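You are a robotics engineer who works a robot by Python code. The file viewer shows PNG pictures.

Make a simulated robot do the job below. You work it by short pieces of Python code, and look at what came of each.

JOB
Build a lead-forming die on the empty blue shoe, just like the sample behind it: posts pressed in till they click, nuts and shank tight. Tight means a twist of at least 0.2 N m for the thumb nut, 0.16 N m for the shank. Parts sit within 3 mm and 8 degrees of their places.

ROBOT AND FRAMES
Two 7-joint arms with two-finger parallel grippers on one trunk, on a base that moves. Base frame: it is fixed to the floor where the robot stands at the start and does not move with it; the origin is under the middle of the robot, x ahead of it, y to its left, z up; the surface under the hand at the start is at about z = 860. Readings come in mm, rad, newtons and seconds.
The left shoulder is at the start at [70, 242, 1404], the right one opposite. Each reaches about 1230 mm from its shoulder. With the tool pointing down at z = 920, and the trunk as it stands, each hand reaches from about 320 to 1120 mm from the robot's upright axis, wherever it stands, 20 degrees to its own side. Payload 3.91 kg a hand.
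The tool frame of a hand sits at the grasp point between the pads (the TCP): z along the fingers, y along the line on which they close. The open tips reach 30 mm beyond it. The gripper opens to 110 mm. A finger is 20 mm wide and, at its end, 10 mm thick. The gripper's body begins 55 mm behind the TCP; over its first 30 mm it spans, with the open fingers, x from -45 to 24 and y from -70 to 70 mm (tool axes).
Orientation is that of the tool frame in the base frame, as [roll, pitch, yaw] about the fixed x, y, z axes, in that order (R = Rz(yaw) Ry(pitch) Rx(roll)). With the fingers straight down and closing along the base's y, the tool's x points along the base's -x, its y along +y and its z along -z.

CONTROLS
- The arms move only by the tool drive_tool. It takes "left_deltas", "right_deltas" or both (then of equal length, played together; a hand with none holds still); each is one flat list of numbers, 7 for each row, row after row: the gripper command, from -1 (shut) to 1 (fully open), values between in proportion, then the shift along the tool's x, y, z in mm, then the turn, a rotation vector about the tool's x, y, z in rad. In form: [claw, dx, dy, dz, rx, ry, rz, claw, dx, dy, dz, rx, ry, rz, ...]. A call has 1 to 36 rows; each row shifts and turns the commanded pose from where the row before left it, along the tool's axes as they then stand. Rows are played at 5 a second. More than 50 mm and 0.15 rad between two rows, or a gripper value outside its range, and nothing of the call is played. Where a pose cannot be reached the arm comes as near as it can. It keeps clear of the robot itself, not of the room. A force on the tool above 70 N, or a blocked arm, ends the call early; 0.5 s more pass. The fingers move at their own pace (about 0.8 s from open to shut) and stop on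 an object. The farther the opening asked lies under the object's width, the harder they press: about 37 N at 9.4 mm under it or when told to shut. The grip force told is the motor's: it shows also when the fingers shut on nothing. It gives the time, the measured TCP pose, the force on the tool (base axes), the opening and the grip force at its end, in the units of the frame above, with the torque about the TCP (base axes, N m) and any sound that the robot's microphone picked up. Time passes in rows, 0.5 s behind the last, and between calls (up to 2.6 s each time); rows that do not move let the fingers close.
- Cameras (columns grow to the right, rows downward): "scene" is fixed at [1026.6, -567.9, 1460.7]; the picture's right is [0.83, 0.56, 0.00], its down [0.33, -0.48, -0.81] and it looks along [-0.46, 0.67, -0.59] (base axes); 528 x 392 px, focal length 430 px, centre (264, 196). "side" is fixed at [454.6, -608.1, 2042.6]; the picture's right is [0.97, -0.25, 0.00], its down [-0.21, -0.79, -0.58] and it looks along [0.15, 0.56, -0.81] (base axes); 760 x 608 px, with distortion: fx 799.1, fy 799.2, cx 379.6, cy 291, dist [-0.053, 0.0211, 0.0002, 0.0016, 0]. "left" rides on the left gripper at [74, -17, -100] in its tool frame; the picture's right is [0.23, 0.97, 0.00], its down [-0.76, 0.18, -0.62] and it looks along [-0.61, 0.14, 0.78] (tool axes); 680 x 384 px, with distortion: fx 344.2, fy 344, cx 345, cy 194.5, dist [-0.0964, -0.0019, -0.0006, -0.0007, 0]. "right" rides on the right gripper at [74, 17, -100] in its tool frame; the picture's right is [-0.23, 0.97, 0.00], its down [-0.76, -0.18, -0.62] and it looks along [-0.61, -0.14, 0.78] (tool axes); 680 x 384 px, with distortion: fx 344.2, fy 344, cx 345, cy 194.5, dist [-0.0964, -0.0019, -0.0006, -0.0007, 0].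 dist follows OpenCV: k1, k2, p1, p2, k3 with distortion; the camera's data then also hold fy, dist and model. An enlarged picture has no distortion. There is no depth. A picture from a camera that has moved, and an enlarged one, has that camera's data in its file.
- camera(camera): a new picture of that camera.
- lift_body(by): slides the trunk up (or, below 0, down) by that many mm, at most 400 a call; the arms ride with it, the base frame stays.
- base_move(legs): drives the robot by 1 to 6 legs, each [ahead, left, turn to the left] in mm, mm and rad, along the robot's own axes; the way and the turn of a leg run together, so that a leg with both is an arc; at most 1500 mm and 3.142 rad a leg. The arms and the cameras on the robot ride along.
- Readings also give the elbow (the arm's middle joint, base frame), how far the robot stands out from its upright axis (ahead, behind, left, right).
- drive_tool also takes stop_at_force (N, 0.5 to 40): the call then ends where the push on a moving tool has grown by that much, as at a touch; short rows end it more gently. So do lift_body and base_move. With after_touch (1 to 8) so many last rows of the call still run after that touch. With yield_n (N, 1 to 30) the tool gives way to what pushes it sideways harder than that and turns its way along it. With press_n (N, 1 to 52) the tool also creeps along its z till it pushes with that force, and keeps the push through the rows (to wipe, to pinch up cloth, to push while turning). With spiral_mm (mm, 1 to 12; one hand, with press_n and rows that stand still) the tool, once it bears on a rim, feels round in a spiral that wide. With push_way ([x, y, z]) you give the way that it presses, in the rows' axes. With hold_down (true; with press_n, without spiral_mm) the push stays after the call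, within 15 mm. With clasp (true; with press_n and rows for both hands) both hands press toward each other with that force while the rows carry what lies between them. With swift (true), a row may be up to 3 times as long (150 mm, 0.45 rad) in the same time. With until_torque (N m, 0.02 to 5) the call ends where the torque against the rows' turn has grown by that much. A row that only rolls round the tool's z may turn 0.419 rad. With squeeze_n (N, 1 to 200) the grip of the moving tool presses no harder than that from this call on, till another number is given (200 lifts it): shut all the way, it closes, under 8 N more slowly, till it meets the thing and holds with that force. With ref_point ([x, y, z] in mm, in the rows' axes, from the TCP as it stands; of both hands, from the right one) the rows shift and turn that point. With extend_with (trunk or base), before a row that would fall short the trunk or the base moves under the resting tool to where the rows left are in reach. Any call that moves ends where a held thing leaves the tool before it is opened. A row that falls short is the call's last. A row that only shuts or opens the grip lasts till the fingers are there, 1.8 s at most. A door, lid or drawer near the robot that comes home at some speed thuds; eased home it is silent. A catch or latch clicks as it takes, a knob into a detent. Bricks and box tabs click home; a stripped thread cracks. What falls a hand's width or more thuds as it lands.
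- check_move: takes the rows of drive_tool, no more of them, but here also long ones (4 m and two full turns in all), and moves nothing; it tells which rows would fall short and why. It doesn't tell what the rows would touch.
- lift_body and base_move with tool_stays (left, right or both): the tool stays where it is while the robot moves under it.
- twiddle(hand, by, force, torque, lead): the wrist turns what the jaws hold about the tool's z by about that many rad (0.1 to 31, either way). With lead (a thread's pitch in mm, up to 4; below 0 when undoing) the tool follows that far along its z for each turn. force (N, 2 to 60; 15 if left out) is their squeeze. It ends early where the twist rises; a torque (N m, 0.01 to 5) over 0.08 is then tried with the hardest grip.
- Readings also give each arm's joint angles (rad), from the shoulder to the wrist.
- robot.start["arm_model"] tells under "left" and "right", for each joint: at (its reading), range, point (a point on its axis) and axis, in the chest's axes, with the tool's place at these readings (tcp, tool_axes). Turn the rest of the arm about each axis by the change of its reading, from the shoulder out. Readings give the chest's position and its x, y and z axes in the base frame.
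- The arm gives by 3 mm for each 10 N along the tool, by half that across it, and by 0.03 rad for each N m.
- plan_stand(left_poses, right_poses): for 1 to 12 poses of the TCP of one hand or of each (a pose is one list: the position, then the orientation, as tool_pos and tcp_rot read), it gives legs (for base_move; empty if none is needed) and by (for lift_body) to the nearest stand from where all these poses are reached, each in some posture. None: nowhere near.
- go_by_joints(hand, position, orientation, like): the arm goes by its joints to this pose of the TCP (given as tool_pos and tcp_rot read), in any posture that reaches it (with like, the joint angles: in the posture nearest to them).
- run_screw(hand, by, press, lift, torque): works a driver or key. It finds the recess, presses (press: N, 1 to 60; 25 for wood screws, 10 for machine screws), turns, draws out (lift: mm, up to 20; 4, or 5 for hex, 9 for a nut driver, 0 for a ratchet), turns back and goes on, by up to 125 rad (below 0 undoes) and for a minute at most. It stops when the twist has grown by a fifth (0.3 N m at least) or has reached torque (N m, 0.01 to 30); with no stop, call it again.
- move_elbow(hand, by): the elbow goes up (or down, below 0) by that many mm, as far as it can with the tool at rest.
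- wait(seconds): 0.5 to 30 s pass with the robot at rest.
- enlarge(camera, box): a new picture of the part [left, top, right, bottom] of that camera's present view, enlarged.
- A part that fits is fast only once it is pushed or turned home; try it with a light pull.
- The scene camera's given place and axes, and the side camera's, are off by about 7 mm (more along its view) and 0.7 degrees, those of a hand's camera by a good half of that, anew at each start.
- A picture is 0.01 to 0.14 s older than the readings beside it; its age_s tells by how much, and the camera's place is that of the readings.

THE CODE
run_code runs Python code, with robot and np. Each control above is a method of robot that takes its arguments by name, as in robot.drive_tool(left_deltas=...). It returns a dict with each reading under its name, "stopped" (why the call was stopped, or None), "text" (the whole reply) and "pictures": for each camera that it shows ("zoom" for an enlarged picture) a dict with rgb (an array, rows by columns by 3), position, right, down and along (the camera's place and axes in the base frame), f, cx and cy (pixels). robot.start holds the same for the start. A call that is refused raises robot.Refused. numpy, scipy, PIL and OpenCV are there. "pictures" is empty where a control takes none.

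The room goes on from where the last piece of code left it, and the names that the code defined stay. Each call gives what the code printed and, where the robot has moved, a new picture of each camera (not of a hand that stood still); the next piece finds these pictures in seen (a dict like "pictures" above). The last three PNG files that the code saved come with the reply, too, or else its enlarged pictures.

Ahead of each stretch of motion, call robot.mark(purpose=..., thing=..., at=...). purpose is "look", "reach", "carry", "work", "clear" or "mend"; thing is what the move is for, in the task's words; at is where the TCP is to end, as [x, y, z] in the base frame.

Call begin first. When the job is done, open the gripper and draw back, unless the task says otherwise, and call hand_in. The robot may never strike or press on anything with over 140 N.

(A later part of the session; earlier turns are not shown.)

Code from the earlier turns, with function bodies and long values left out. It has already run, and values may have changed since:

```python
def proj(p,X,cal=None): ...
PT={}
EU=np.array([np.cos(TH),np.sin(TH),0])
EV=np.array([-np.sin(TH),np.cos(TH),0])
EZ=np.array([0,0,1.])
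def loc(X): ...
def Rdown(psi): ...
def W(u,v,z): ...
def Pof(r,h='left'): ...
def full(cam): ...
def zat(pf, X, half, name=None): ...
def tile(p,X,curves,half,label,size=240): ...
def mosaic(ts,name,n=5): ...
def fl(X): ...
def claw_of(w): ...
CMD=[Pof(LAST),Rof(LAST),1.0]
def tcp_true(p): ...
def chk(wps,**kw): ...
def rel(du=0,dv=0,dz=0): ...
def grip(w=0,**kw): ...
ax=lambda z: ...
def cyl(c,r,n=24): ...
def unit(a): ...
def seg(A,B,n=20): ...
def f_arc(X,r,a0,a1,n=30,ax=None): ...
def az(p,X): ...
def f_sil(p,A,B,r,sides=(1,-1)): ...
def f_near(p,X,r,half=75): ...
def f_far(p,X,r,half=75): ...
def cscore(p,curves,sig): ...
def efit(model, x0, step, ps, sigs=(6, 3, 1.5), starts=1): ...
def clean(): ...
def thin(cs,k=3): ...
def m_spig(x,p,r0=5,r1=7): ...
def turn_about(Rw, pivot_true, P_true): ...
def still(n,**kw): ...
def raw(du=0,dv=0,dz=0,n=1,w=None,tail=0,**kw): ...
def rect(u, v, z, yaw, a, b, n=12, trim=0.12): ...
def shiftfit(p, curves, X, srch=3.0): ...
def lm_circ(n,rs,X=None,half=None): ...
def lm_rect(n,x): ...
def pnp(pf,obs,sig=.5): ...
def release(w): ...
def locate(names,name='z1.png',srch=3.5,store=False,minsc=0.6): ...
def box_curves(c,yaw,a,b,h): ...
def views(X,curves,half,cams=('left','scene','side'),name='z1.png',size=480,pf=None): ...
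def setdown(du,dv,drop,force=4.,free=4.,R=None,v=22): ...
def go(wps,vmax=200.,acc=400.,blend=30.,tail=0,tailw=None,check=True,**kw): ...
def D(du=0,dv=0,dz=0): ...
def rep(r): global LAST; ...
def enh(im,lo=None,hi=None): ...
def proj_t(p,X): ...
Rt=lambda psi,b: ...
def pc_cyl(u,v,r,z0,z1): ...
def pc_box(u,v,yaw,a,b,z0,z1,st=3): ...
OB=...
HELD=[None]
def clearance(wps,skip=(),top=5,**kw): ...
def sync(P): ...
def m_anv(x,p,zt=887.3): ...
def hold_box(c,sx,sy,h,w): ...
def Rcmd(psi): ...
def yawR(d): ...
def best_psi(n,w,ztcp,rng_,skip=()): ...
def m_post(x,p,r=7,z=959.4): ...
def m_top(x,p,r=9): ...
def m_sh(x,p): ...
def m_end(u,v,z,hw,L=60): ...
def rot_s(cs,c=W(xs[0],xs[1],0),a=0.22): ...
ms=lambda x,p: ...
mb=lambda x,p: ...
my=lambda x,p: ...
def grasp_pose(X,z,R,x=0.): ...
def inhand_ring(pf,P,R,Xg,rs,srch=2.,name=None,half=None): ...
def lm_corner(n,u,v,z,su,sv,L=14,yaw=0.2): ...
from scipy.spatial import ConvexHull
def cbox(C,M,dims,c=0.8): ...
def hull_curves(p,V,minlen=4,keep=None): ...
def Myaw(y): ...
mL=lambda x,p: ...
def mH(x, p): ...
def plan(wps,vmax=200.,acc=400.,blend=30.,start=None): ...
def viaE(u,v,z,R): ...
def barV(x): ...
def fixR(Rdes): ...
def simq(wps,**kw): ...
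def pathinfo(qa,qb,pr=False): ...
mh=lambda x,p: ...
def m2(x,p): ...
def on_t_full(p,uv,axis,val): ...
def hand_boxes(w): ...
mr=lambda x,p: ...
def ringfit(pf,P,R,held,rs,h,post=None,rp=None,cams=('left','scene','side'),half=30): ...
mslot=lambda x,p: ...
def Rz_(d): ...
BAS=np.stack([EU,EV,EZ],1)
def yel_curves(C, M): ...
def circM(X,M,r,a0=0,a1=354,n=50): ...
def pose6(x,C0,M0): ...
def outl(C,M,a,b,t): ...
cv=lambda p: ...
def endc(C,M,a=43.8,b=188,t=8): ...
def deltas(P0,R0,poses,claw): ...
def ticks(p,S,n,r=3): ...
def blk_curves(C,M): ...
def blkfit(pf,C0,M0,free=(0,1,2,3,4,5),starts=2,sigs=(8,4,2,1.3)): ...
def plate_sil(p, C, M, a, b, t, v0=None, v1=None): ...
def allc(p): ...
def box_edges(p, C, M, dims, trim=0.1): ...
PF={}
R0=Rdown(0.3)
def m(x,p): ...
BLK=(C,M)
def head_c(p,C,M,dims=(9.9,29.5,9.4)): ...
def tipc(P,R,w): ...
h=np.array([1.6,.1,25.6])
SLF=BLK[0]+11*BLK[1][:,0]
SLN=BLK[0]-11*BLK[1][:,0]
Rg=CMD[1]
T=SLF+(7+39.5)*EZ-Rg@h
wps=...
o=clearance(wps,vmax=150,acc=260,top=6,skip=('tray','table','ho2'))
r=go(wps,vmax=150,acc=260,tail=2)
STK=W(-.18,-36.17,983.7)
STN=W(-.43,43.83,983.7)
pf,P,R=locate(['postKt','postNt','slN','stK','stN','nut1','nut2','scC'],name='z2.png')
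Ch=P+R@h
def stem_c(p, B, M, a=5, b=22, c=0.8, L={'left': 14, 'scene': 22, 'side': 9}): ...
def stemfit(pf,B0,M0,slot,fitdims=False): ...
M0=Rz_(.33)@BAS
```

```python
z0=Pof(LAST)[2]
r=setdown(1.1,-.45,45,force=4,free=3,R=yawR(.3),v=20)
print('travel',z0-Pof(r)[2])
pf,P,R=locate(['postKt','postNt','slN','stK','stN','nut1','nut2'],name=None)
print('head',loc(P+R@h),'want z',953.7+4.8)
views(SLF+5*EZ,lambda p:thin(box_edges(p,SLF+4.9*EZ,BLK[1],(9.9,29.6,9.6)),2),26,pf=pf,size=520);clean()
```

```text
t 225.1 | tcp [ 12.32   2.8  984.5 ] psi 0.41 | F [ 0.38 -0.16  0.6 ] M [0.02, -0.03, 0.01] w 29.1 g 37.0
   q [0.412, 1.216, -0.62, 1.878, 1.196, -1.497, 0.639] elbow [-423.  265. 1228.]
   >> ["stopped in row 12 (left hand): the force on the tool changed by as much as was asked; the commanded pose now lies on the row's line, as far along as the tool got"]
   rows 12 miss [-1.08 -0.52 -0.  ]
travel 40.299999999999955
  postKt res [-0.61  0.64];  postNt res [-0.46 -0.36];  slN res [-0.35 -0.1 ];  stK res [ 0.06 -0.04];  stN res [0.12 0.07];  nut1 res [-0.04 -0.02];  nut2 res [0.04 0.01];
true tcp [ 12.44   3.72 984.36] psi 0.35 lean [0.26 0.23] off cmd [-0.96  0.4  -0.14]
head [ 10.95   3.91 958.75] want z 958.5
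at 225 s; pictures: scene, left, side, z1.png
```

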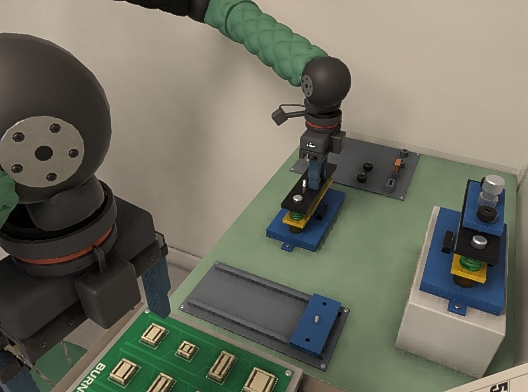

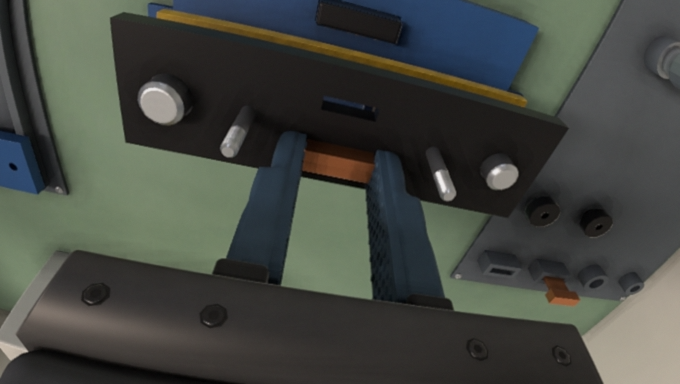

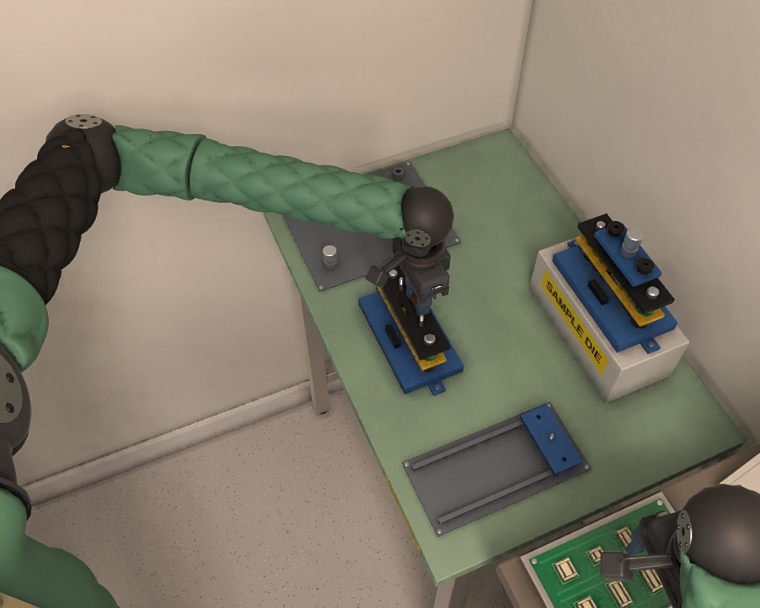

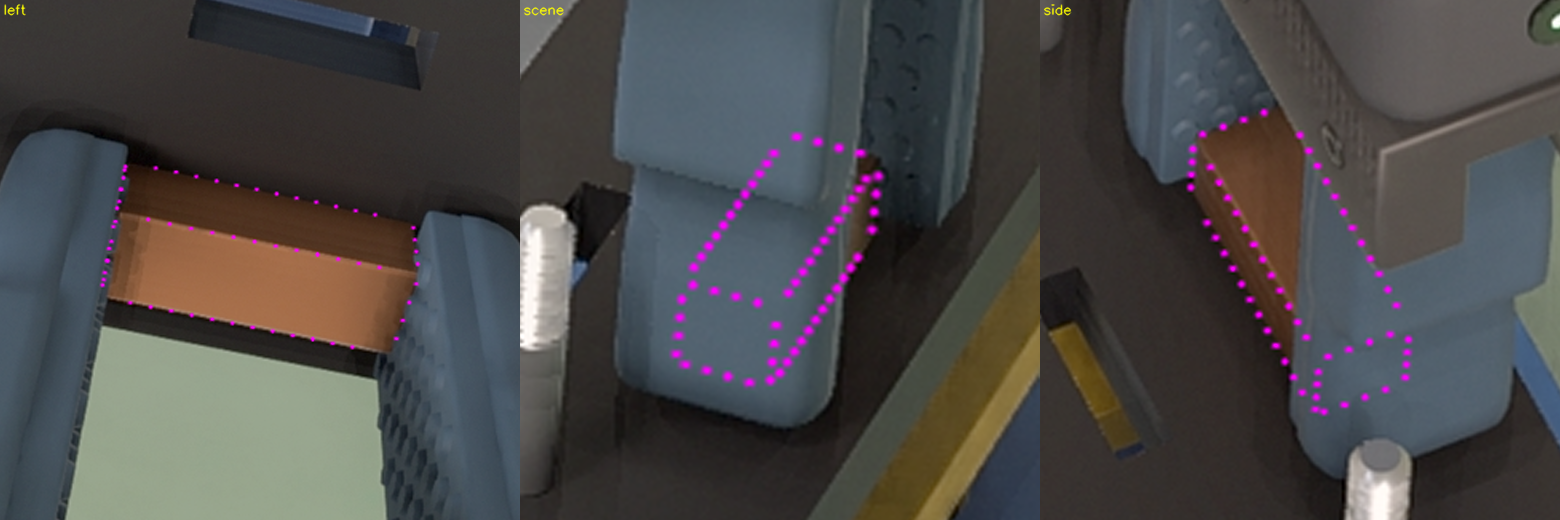

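```python
HELD[0]=None;OB['puF']=pc_box(10.7,3.85,.2,10,30,953.7,963.7)
G=grasp_pose(PF['1'][0]+D(-.2,.3,0),932.2,R0,x=0);print(loc(G));Hv=G+16*EZ
sync(P)
old=list(CMD);CMD[2]=claw_of(37)
wps=[dict(P=rel(1,0,16),b=6),dict(P=rel(26,6,36),b=22),dict(P=W(112,170,1005),R=R0,w=42,b=60),dict(P=Hv+D(-2,-6,22),b=22),dict(P=Hv)]
o=clearance(wps,vmax=220,acc=380,top=6,skip=('blkP',));CMD[:]=old
assert o[0][1][0]>2.4
robot.mark(purpose='clear',thing='first copper punch',at=fl(rel(26,6,36)))
release(37)
robot.mark(purpose='reach',thing='second copper punch',at=fl(G))
r=go(wps,vmax=220,acc=380,tail=1);assert not r['stopped']
pf,P,R=locate(['nut1','nut2','scC','holderK','holderN','scB'],srch=5)
p=zat(pf,PF['1'][0]-5*EZ,26)
x,sc=efit(lambda x,p:box_edges(p,*pose6([*x[:2],0,0,0,x[2]],PF['1'][0],Rz_(.4)@BAS),PF['1'][2]),[0]*3,[1,1,1],[p],sigs=(8,4,2,1.3));print(x,sc);clean()
```

```text
[138.57 246.45 932.2 ]
clear: [(('puF', 'tip'), (3.3, [13.0, 4.0, 992.0])), (('studsP', 'finger'), (7.5, [13.0, 4.0, 992.0])), (('studsP', 'tip'), (8.9, [13.0, 4.0, 992.0])), (('pu1', 'tip'), (9.9, [139.0, 246.0, 948.0])), (('puF', 'finger'), (26.8, [13.0, 4.0, 992.0])), (('sprKP', 'tip'), (34.2, [13.0, 4.0, 992.0]))]
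t 225.6 | tcp [ 12.76   3.04 984.5 ] psi 0.30 | F [-0.14  0.42  0.  ] M [-0.01, -0.02, 0.0] w 36.8 g 0.1
   q [0.414, 1.216, -0.62, 1.874, 1.197, -1.497, 0.637] elbow [-423.  265. 1231.]
t 228.6 | tcp [140.46 245.97 948.8 ] psi 0.13 | F [ 0.07 -0.21  0.4 ] M [-0.02, -0.03, 0.04] w 42.1 g 0.0
   q [0.579, 1.115, -0.592, 1.216, 1.196, -1.464, 0.058] elbow [-367.  234. 1207.]
   rows 14 miss [ 1.89 -0.48  0.6 ]
nut1 out; nut2 out;   scC res [-0.03  0.  ];  holderK res [ 0.67 -0.03];  holderN res [ 0.57 -0.19];  scB res [-0.09  0.04];
true tcp [140.04 246.89 950.59] psi 0.13 lean [ 0.28 -0.01] off cmd [1.47 0.44 2.39]
[0.29 0.12 0.03] 0.9266731371245751
at 229 s; pictures: scene, left, side, z1.png
```

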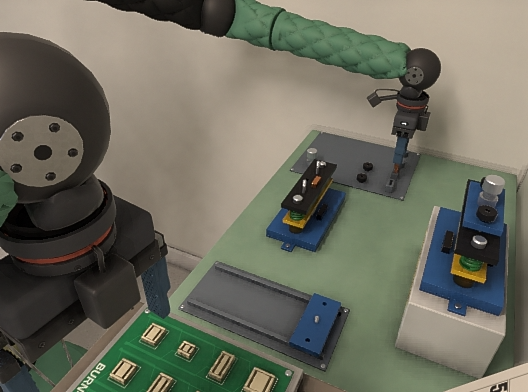

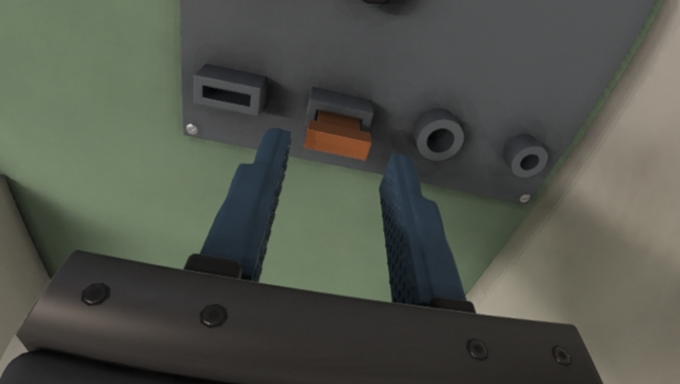

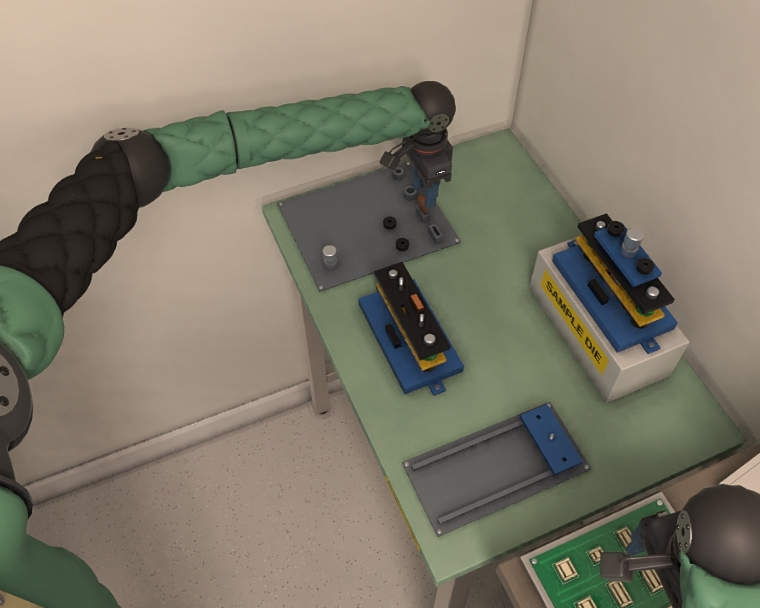

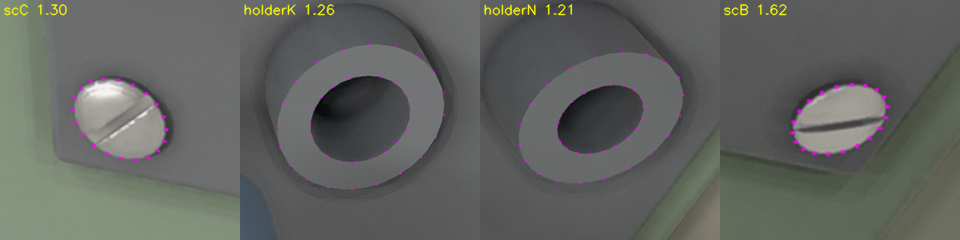

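```python
sync(P-1.0*EZ)
r=go([dict(P=G+D(0,0,0),R=yawR(.15))],vmax=60,acc=300,tail=1);assert not r['stopped']
r=grip(0)
pf,P,R=locate(['scC','holderK','holderN','scB'],name=None,srch=6)
C0=PF['1'][0];M0=Rz_(.4)@BAS
p=zat(pf,C0-5*EZ,26)
x,sc=efit(lambda x,p:head_c(p,*pose6([x[0],x[1],0,0,0,x[2]],C0,M0)),[0]*3,[1,1,1],[p],sigs=(8,4,2,1.3));print(x,sc)
C,M=pose6([x[0],x[1],0,0,0,x[2]],C0,M0);PH=(R.T@(C-P),R.T@M);print(PH)
mosaic([tile(p,C0-5*EZ,thin(head_c(p,C,M),2),25,'',500)],'z1.png');clean()
```

```text
t 229.6 | tcp [137.93 246.63 930.7 ] psi 0.13 | F [-0.92 -0.78  0.1 ] M [0.04, -0.01, -0.02] w 42.1 g 0.0
   q [0.565, 1.103, -0.593, 1.203, 1.189, -1.443, 0.054] elbow [-370.  235. 1202.]
   rows 4 miss [-0.64  0.18 -1.5 ]
t 230.3 | tcp [139.84 245.15 931.9 ] psi 0.18 | F [-0.23 -0.17  0.7 ] M [-0.02, 0.0, -0.01] w 29.0 g 36.9
   q [0.569, 1.101, -0.593, 1.199, 1.189, -1.447, 0.051] elbow [-370.  230. 1202.]
  scC res [-0.04  0.01];  holderK res [ 0.7  -0.01];  holderN res [ 0.59 -0.17];  scB res [-0.08  0.03];
true tcp [138.86 246.33 932.56] psi 0.14 lean [ 0.07 -0.05] off cmd [ 0.28 -0.12  0.36]
[ 0.03  0.31 -0.04] 0.922563112935333
(array([ 0.09,  0.52, 27.17]), array([[-1.,  0., -0.],
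       [ 0.,  1., -0.],
       [ 0., -0., -1.]]))
at 230 s; pictures: scene, left, side, z1.png
```

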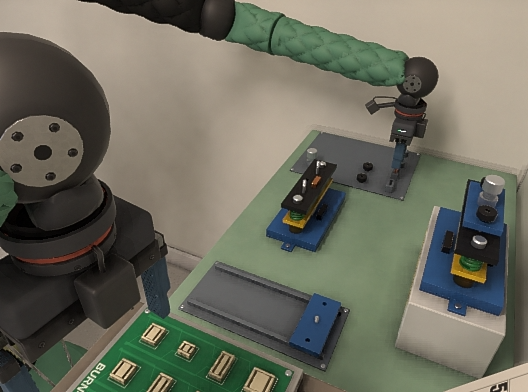

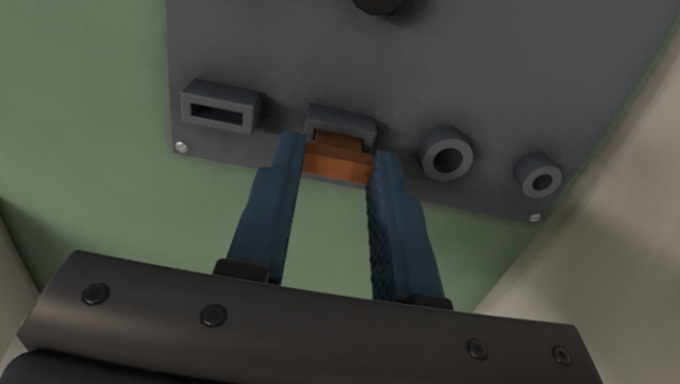

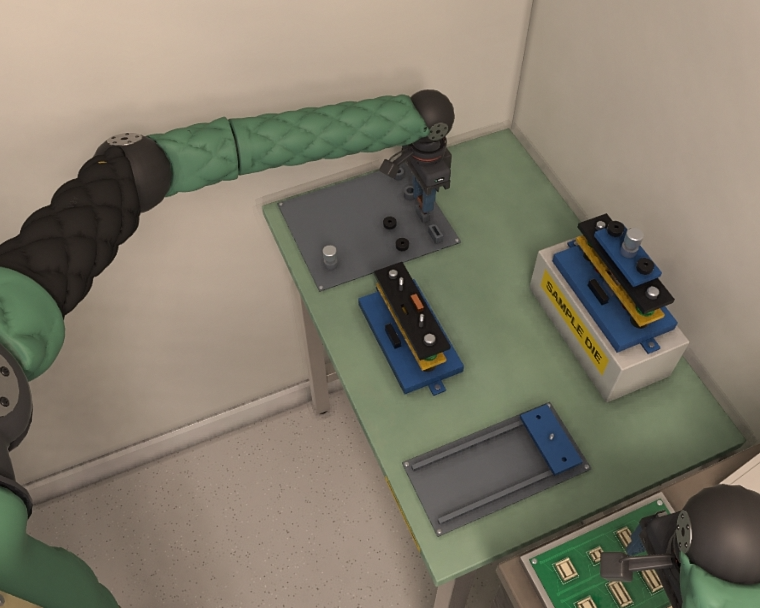

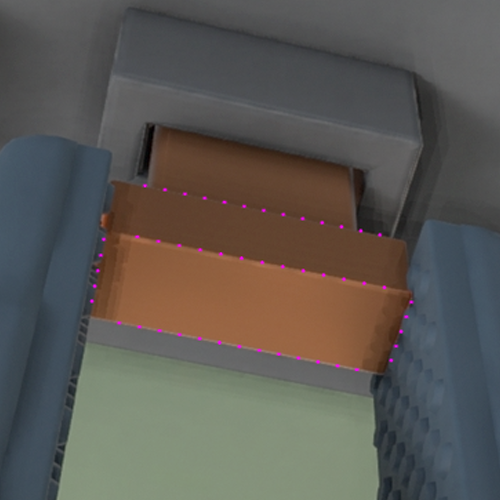

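```python
OB.pop('pu1');h=np.array([.3,.4,27.]);HELD[0]=((h[0]-2.5,h[1]-11,h[2]),(h[0]+2.5,h[1]+11,h[2]+39.5),29.1)
sync(P-.5*EZ);Rg=CMD[1]
T=SLN+D(0.3,-.3,7.5+39.5)-Rg@h;print(loc(T))
wps=[dict(P=rel(0,0,24),v=60,b=3),dict(P=rel(0,0,52),b=24),dict(P=W(62,50,1046),b=60),dict(P=T+D(6,1,15),b=12),dict(P=T)]
o=clearance(wps,vmax=150,acc=260,top=6,skip=('tray','table','ho1'));assert o[0][1][0]>4
robot.mark(purpose='carry',thing='second copper punch',at=fl(T-42*EZ))
r=go(wps,vmax=150,acc=260,tail=2);assert not r['stopped']
pf,P,R=locate(['postKt','postNt','stK','stN','nut1','nut2'],name=None)
Ch=P+R@h;print(loc(Ch))
B,M=stemfit(pf,Ch-39.5*EZ,Rz_(.2)@BAS,SLN)
views(SLN+12*EZ,lambda p:thin(rect(*loc(SLN),.18,5.83,22.83,n=20)),20,pf=pf,size=520,name='z2.png');clean()
```

```text
[ -10.7     3.1  1027.79]
clear: [(('blkP', 'held'), (7.5, [-11.0, 3.0, 1028.0])), (('puF', 'held'), (11.0, [-5.0, 5.0, 1037.0])), (('studsP', 'held'), (16.1, [14.0, 17.0, 1044.0])), (('studsP', 'tip'), (18.4, [-11.0, 3.0, 1028.0])), (('ho2', 'held'), (29.1, [139.0, 246.0, 938.0])), (('ho2', 'tip'), (30.4, [139.0, 246.0, 938.0]))]
t 234.4 | tcp [ -13.69    1.05 1026.4 ] psi 0.18 | F [-0.4   0.06 -0.5 ] M [-0.01, 0.0, 0.04] w 29.0 g 37.0
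   q [0.394, 1.285, -0.583, 1.962, 1.251, -1.515, 0.675] elbow [-436.  280. 1259.]
   rows 20 miss [-2.98 -2.05 -1.39]
  postKt res [-0.67  0.5 ];  postNt res [-0.48 -0.23];  stK res [ 0.03 -0.05];  stN res [0.11 0.05];  nut1 res [-0.03 -0.01];  nut2 res [ 0.02 -0.01];
true tcp [ -12.14    2.33 1026.27] psi 0.16 lean [0.11 0.15] off cmd [-1.44 -0.77 -1.52]
[-12.39   2.8  999.28]
[ 0.28 -0.17  1.07  0.1   0.74 -0.68] 1.120485442046145
stem tip - slot [-0.8  -1.17  7.05] up [ 0.74 -0.1  57.3 ] yaw -0.47824776677919184
at 234 s; pictures: scene, left, side, z1.png, z2.png
```

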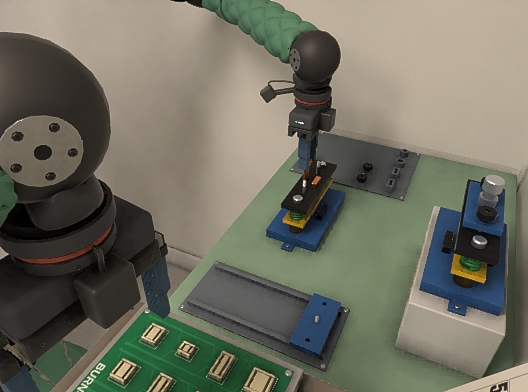

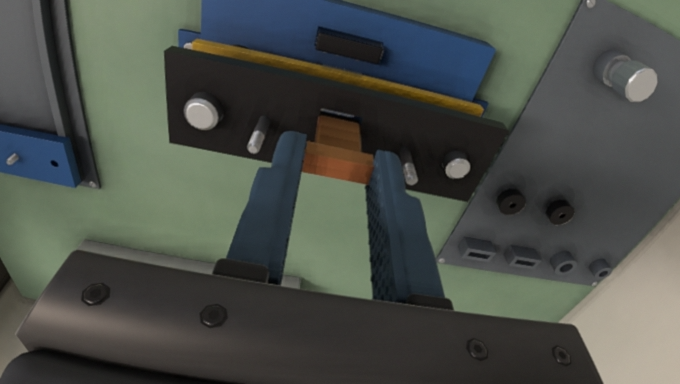

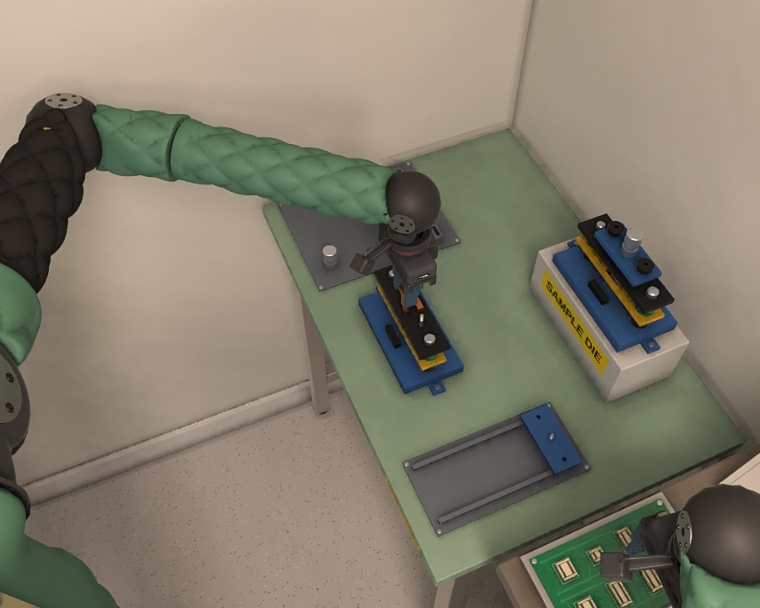

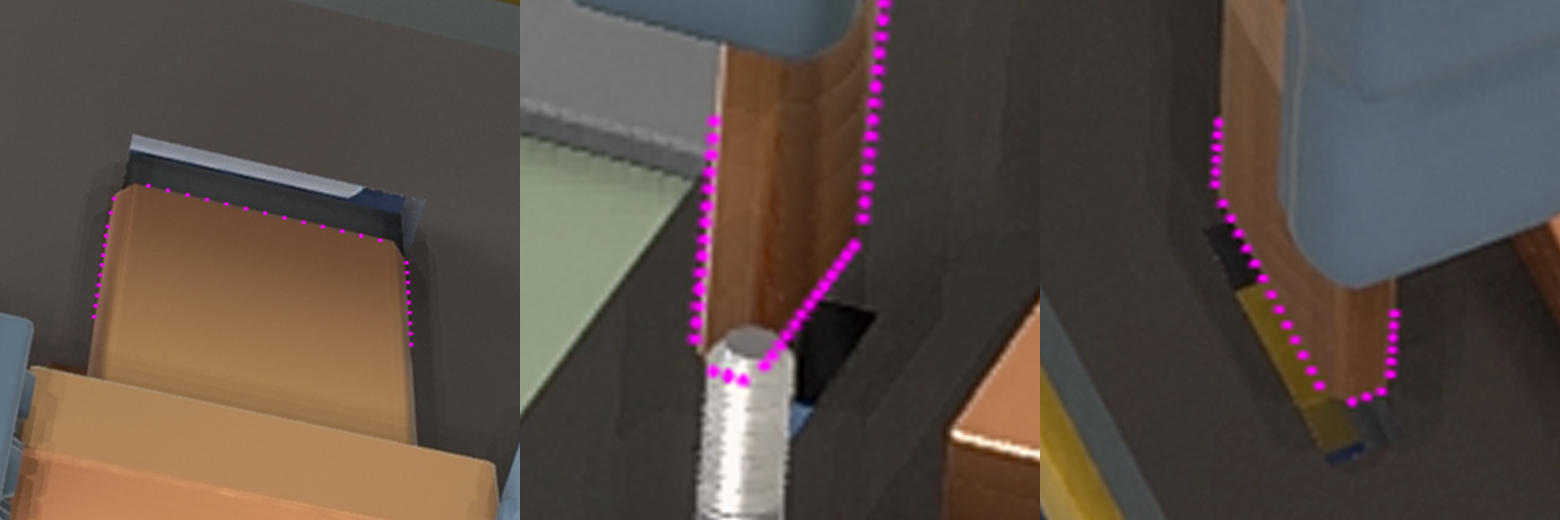

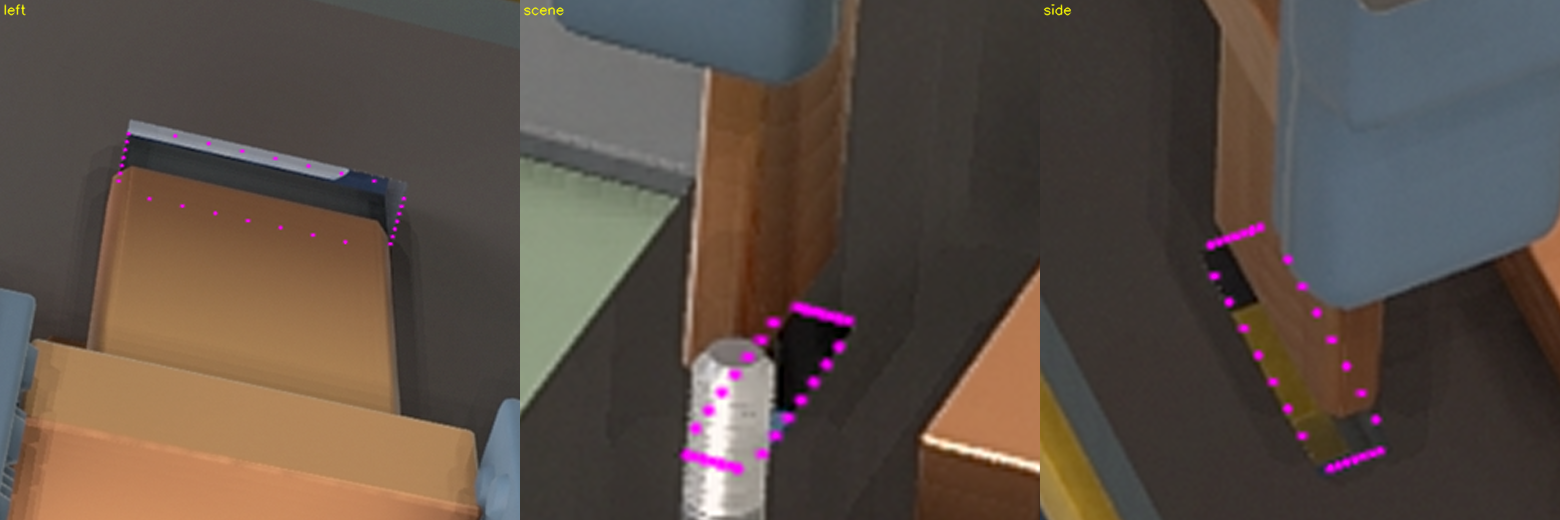

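```python
z0=Pof(LAST)[2]
r=setdown(.6,1.1,45,force=4,free=3,R=yawR(.3),v=20)
print('travel',z0-Pof(r)[2])
pf,P,R=locate(['postKt','postNt','stK','stN','nut1','nut2'],name=None)
print('head',loc(P+R@h),'want z',953.7+4.8)
views(SLN+5*EZ+8*EU,lambda p:thin(box_edges(p,SLN+4.9*EZ,BLK[1],(9.9,29.6,9.6))+box_edges(p,SLF+4.9*EZ,BLK[1],(9.9,29.6,9.6)),2),30,pf=pf,size=520);clean()
```

```text
t 237.5 | tcp [-11.64   3.38 985.5 ] psi 0.70 | F [-0.74 -0.2   0.  ] M [0.01, 0.01, 0.02] w 29.0 g 36.9
   q [0.363, 1.257, -0.604, 1.929, 1.204, -1.466, 0.672] elbow [-437.  276. 1246.]
   >> ["stopped in row 12 (left hand): the force on the tool changed by as much as was asked; the commanded pose now lies on the row's line, as far along as the tool got"]
   rows 12 miss [-1.54 -0.82 -0.  ]
travel 40.90000000000009
  postKt res [-0.37  0.73];  postNt res [ 0.13 -0.53];  stK res [ 0.57 -0.14];  stN res [-2.15  3.41];  nut1 res [0.06 0.07];  nut2 res [-0.02 -0.06];
true tcp [-10.36   3.67 984.87] psi 0.70 lean [-0.07  0.41] off cmd [-0.26 -0.53 -0.63]
head [-10.7    4.26 957.87] want z 958.5
at 238 s; pictures: scene, left, side, z1.png
```

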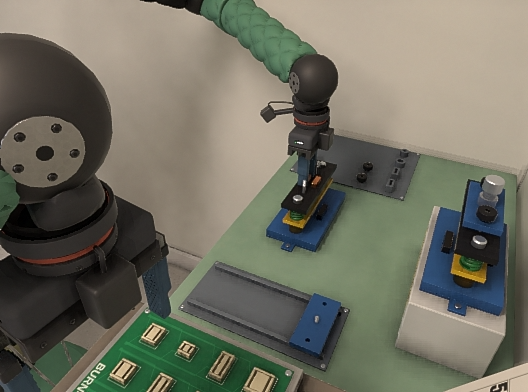

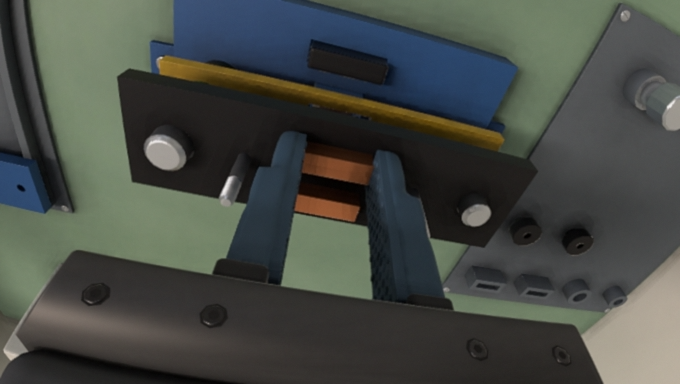

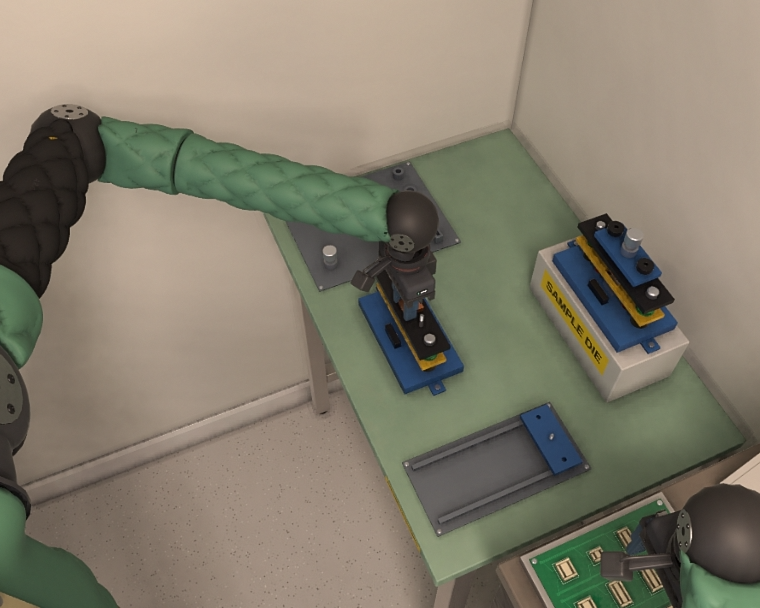

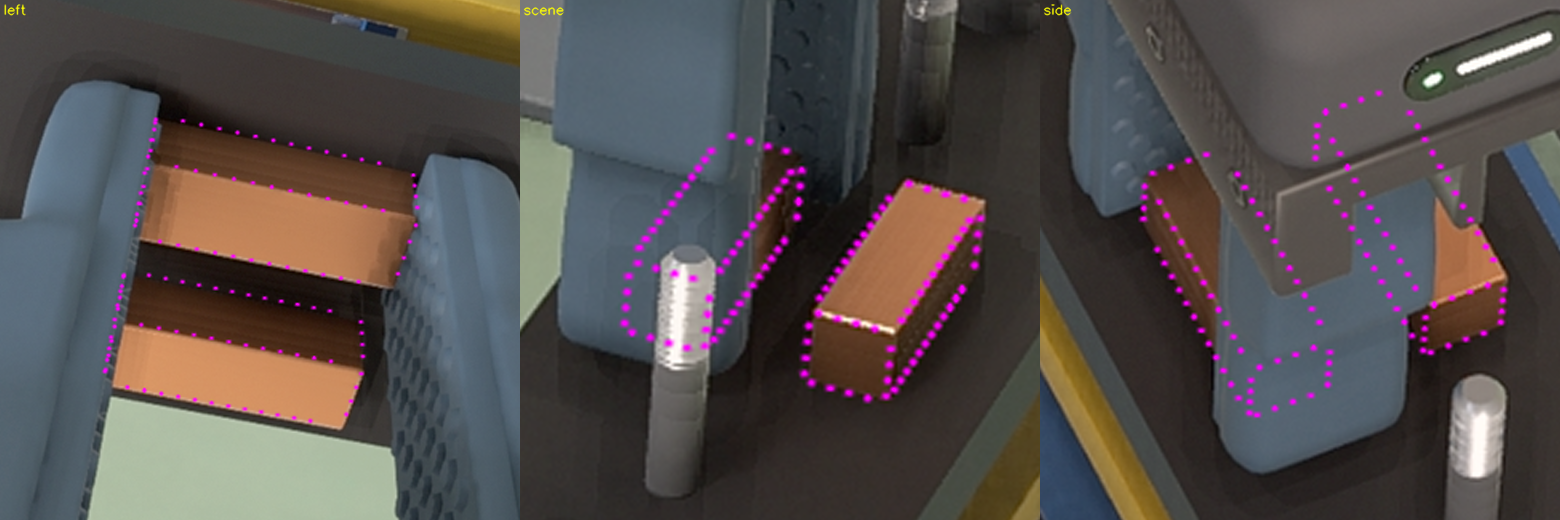

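```python
HELD[0]=None;OB['puN']=pc_box(-11.3,3.8,.2,10,30,953.7,963.7)
TC=(PT['tN']+PT['tK'])/2;print(loc(TC))
RB=Rdown(90.17)
G=grasp_pose(TC,899.,RB,x=0);Hv=G+24*EZ
old=list(CMD);CMD[2]=claw_of(37)
wps=[dict(P=rel(0,0,44),b=10),dict(P=W(65,-130,1015),R=Rdown(52),w=55,b=60),dict(P=Hv+D(-4,10,30),R=RB,w=63,b=26),dict(P=Hv)]
o=clearance(wps,vmax=225,acc=400,top=6,skip=('blkP',));simq(wps);CMD[:]=old
assert o[0][1][0]>2.4
robot.mark(purpose='clear',thing='second copper punch',at=fl(rel(0,0,44)))
release(37)
robot.mark(purpose='reach',thing='blue top plate',at=fl(G))
r=go(wps,vmax=225,acc=400,tail=1);assert not r['stopped']
pf,P,R=locate(['tN','tK'],srch=5)
```

```text
[ 120.2  -271.2   885.38]
clear: [(('puN', 'tip'), (3.1, [-10.0, 4.0, 990.0])), (('studsP', 'finger'), (4.9, [-10.0, 4.0, 990.0])), (('puF', 'tip'), (6.4, [-10.0, 4.0, 990.0])), (('studsP', 'tip'), (7.6, [-10.0, 4.0, 1011.0])), (('top', 'tip'), (10.3, [121.0, -271.0, 923.0])), (('puN', 'finger'), (24.6, [-10.0, 4.0, 990.0]))]
3 [ 0.43  1.23 -0.58  1.93  1.24 -1.56  0.75] 0.0 [-419.  274. 1236.]
7 [ 0.51  1.07 -0.6   1.89  1.15 -1.68  1.2 ] 0.0 [-372.  227. 1174.]
11 [ 0.57  0.9  -0.61  1.82  1.04 -1.77  1.64] 0.0 [-326.  166. 1122.]
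15 [ 0.6   0.72 -0.62  1.73  0.91 -1.81  2.04] 0.0 [-291.   90. 1071.]
19 [ 0.6   0.58 -0.64  1.62  0.8  -1.78  2.27] 0.0 [-275.   29. 1039.]
20 [ 0.6   0.58 -0.65  1.61  0.8  -1.78  2.27] 0.0 [-275.   26. 1037.]
t 238.3 | tcp [-11.43   3.45 985.6 ] psi 0.53 | F [-0.44 -0.95  0.2 ] M [0.0, 0.0, 0.01] w 36.6 g 0.1
   q [0.363, 1.257, -0.604, 1.929, 1.206, -1.466, 0.67] elbow [-437.  276. 1246.]
t 242.9 | tcp [ 118.61 -271.62  922.8 ] psi 89.85 | F [-0.3   0.75  0.8 ] M [0.01, -0.03, 0.0] w 63.2 g 0.2
   q [0.583, 0.595, -0.641, 1.644, 0.792, -1.778, 2.281] elbow [-283.   30. 1040.]
   rows 21 miss [-1.96 -0.41 -0.2 ]
  tN res [-0.   -0.01];  tK res [0. 0.];
true tcp [ 118.62 -271.57  924.08] psi 89.89 lean [0.16 0.34] off cmd [-1.95 -0.37  1.08]
at 243 s; pictures: scene, left, side, z1.png
```

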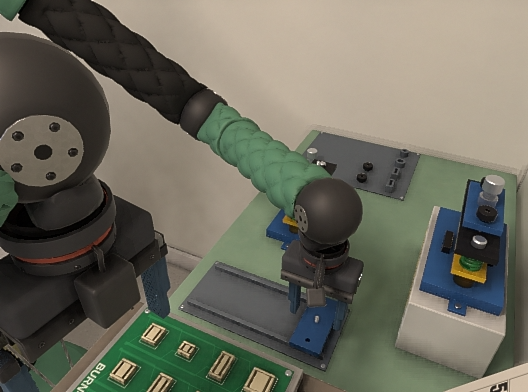

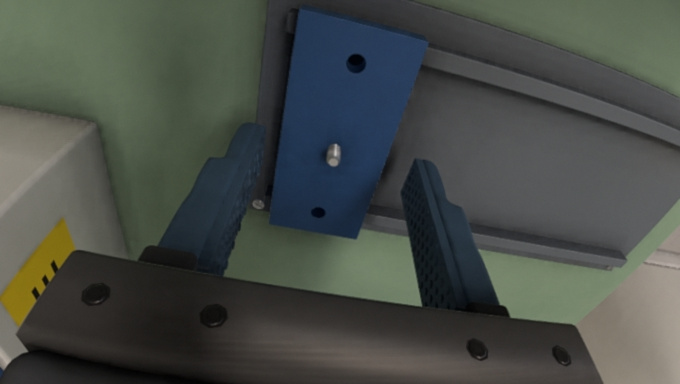

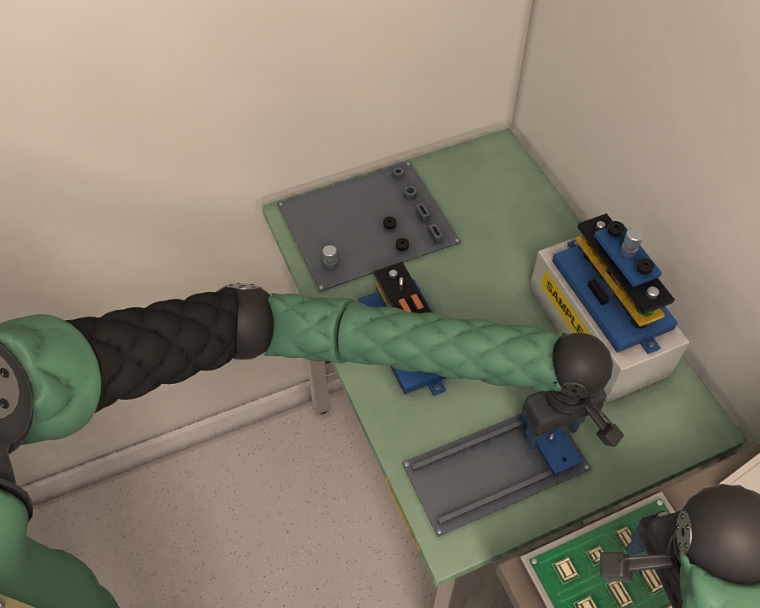

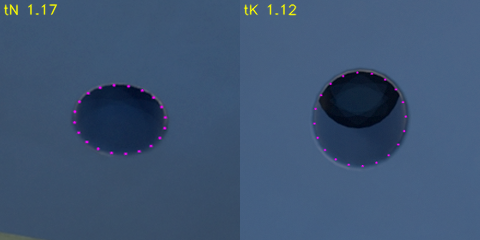

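```python
sync(P-.3*EZ)
r=go([dict(P=G+D(-.4,0,.3),R=yawR(.15))],vmax=80,acc=300,tail=1);assert not r['stopped']
r=grip(0)
pf,P,R=locate(['tN','tK'],name=None)
def top_curves(C,M):
    e1,e2,e3=M.T
    return dict(N=[circM(C+40*e2,M,3.75,n=36)],K=[circM(C-40*e2,M,3.75,n=36)],S=[circM(C+10*e3,M,2,n=24)],
       edge=[seg(C+s*24.5*e1-20*e2,C+s*24.5*e1-52*e2,25) for s in(1,-1)]+[seg(C-22*e1-55*e2,C+22*e1-55*e2,25)])
def topfit(pf,C0,M0,free=(0,1,2,3,4,5),starts=2,sigs=(8,4,2,1.3)):
    Xs=[(C0+40*EV,10,['N']),(C0-40*EV,10,['K']),(C0+10*EZ,8,['S']),(C0-38*EV,26,['edge'])];ps=[]
    for X,h,k in Xs:
        p=zat(pf,X,h);p['part']=k;ps.append(p)
    def xx(y):
        x=np.zeros(6);x[list(free)]=y;return x
    def m(y,p):
        c=top_curves(*pose6(xx(y),C0,M0));return sum([c[k] for k in p['part']],[])
    y,sc=efit(m,[0]*len(free),np.array([.5,.5,.5,.6,.5,.3])[list(free)],ps,sigs=sigs,starts=starts);print(xx(y),sc)
    mosaic([tile(p,X,thin(m(y,p)),h,'',400) for p,(X,h,k) in zip(ps,Xs)],'z1.png');clean()
    return pose6(xx(y),C0,M0)
C,M=topfit(pf,TC,Rz_(.17)@BAS,free=(0,1,2,5))
TH_=(R.T@(C-P),R.T@M);print(TH_,loc(C))
```

```text
t 243.8 | tcp [ 119.91 -269.58  897.  ] psi 89.97 | F [-0.01 -0.1   0.5 ] M [0.02, -0.02, -0.01] w 63.2 g 0.0
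   q [0.572, 0.592, -0.656, 1.609, 0.78, -1.737, 2.269] elbow [-287.   29. 1039.]
   rows 4 miss [-0.26  1.63 -2.3 ]
t 244.8 | tcp [ 120.1  -271.83  896.8 ] psi 90.37 | F [ 0.11 -0.62  0.6 ] M [0.17, -0.07, -0.01] w 49.6 g 36.9
   q [0.572, 0.588, -0.654, 1.607, 0.782, -1.737, 2.274] elbow [-291.   28. 1038.]
  tN res [-0.01  0.  ];  tK res [ 0.01 -0.  ];
true tcp [ 120.41 -271.1   898.31] psi 90.25 lean [0.11 0.13] off cmd [ 0.23  0.1  -0.99]
[-0.02 -0.06  0.15  0.    0.   -0.02] 0.827913004836552
(array([ 0.19,  0.25, 12.78]), array([[ 0., -1., -0.],
       [-1., -0., -0.],
       [ 0.,  0., -1.]])) [ 120.18 -271.26  885.54]
at 245 s; pictures: scene, left, side, z1.png
```

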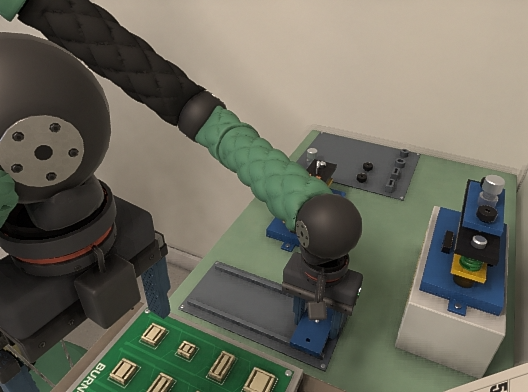

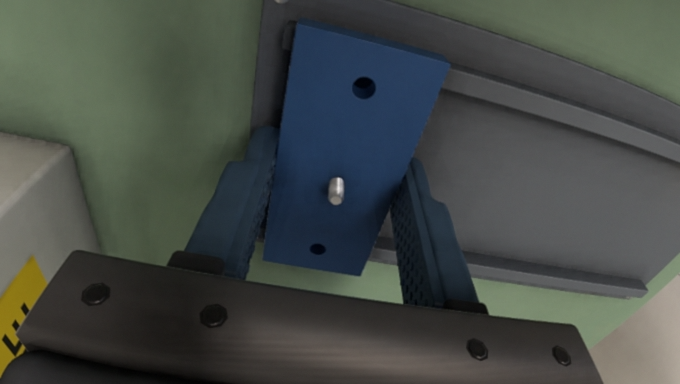

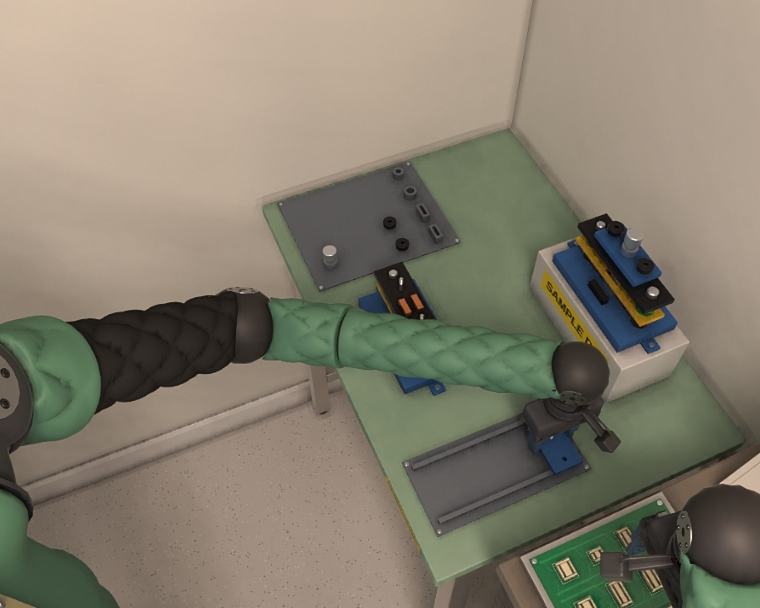

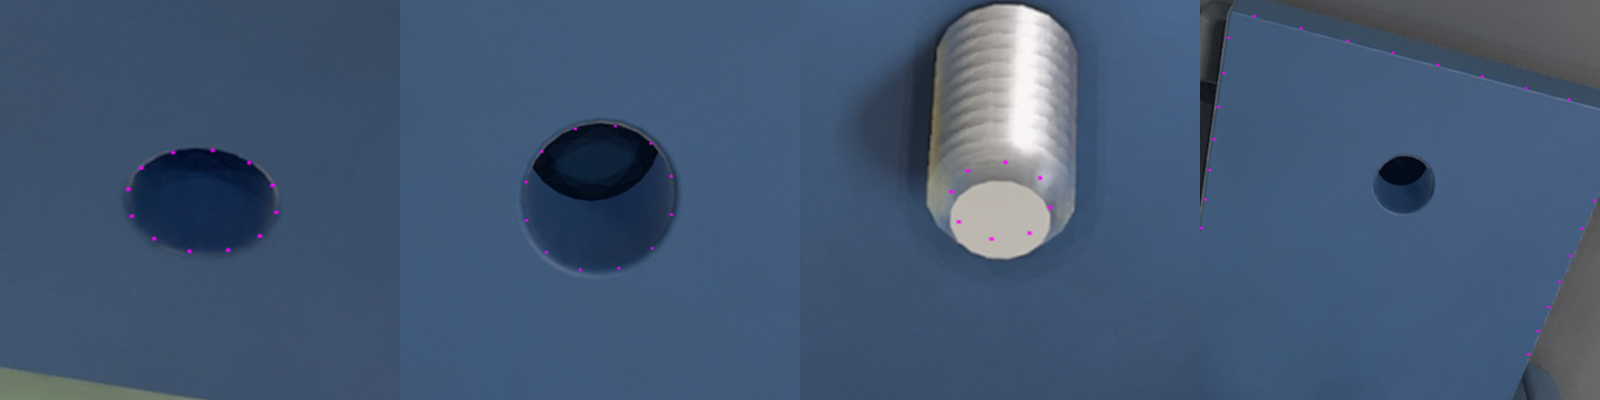

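```python
OB.pop('top');OB.pop('studs')
h=TH_[0];HELD[0]=((h[0]-55,h[1]-25,h[2]),(h[0]+55,h[1]+25,h[2]+10),49.6)
sync(P)
Rg=CMD[1];STC=(STK+STN)/2
T=STC+(8+10)*EZ-Rg@h;print(loc(T))
wps=[dict(P=rel(0,0,40),b=28),dict(P=W(55,-150,1022),b=70),dict(P=T+D(5,-28,10),b=22),dict(P=T)]
o=clearance(wps,vmax=150,acc=240,skip=('rails','rack','table'),top=6);assert o[0][1][0]>5
robot.mark(purpose='carry',thing='blue top plate',at=fl(T-28*EZ))
r=go(wps,vmax=150,acc=240,tail=2);assert not r['stopped']
pf,P,R=locate(['postKt','scC','scD','c2','c3'],name='z2.png')
def top_curves(C,M):
    e1,e2,e3=M.T
    return dict(N=[circM(C+40*e2,M,3.75,n=36)],K=[circM(C-40*e2,M,3.75,n=36)],S=[circM(C+11.5*e3,M,2,n=24)],
       edge=[seg(C+s*25*e1-20*e2,C+s*25*e1-52*e2,25) for s in(1,-1)]+[seg(C-22*e1-55*e2,C+22*e1-55*e2,25)])
C,M=topfit(pf,P+R@h,R@TH_[1])
print('holes',loc(C+40*M[:,1]),loc(C-40*M[:,1]),'inhand',R.T@(C-P))
```

```text
[  -0.05    4.02 1014.48]
clear: [(('studsP', 'held'), (7.7, [-0.0, 4.0, 1014.0])), (('studsP', 'tip'), (12.2, [15.0, -50.0, 1024.0])), (('puN', 'tip'), (22.5, [-0.0, 4.0, 1014.0])), (('puF', 'tip'), (22.7, [-0.0, 4.0, 1014.0])), (('puF', 'held'), (28.0, [-0.0, 4.0, 1014.0])), (('puN', 'held'), (28.0, [-0.0, 4.0, 1014.0]))]
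t 248.5 | tcp [  -0.59    4.33 1015.2 ] psi 90.25 | F [-0.49 -0.64 -4.2 ] M [0.02, 0.03, 0.0] w 49.6 g 37.3
   q [0.26, 1.159, -0.372, 1.929, 1.161, -1.623, 2.185] elbow [-441.  262. 1198.]
   rows 18 miss [-0.54  0.31  0.72]
postKt out; scD weak; c2 weak; c3 weak;   scC res [-0.  0.];
true tcp [   0.28    3.17 1016.14] psi 90.18 lean [0.2  0.19] off cmd [ 0.33 -0.85  1.67]
[-0.03  0.17 -0.38  0.28 -0.03  0.01] 1.1519317316205369
holes [  -0.02   43.19 1003.22] [   0.1   -36.81 1002.76] inhand [ 0.02  0.29 13.15]
at 249 s; pictures: scene, left, side, z2.png, z1.png
```

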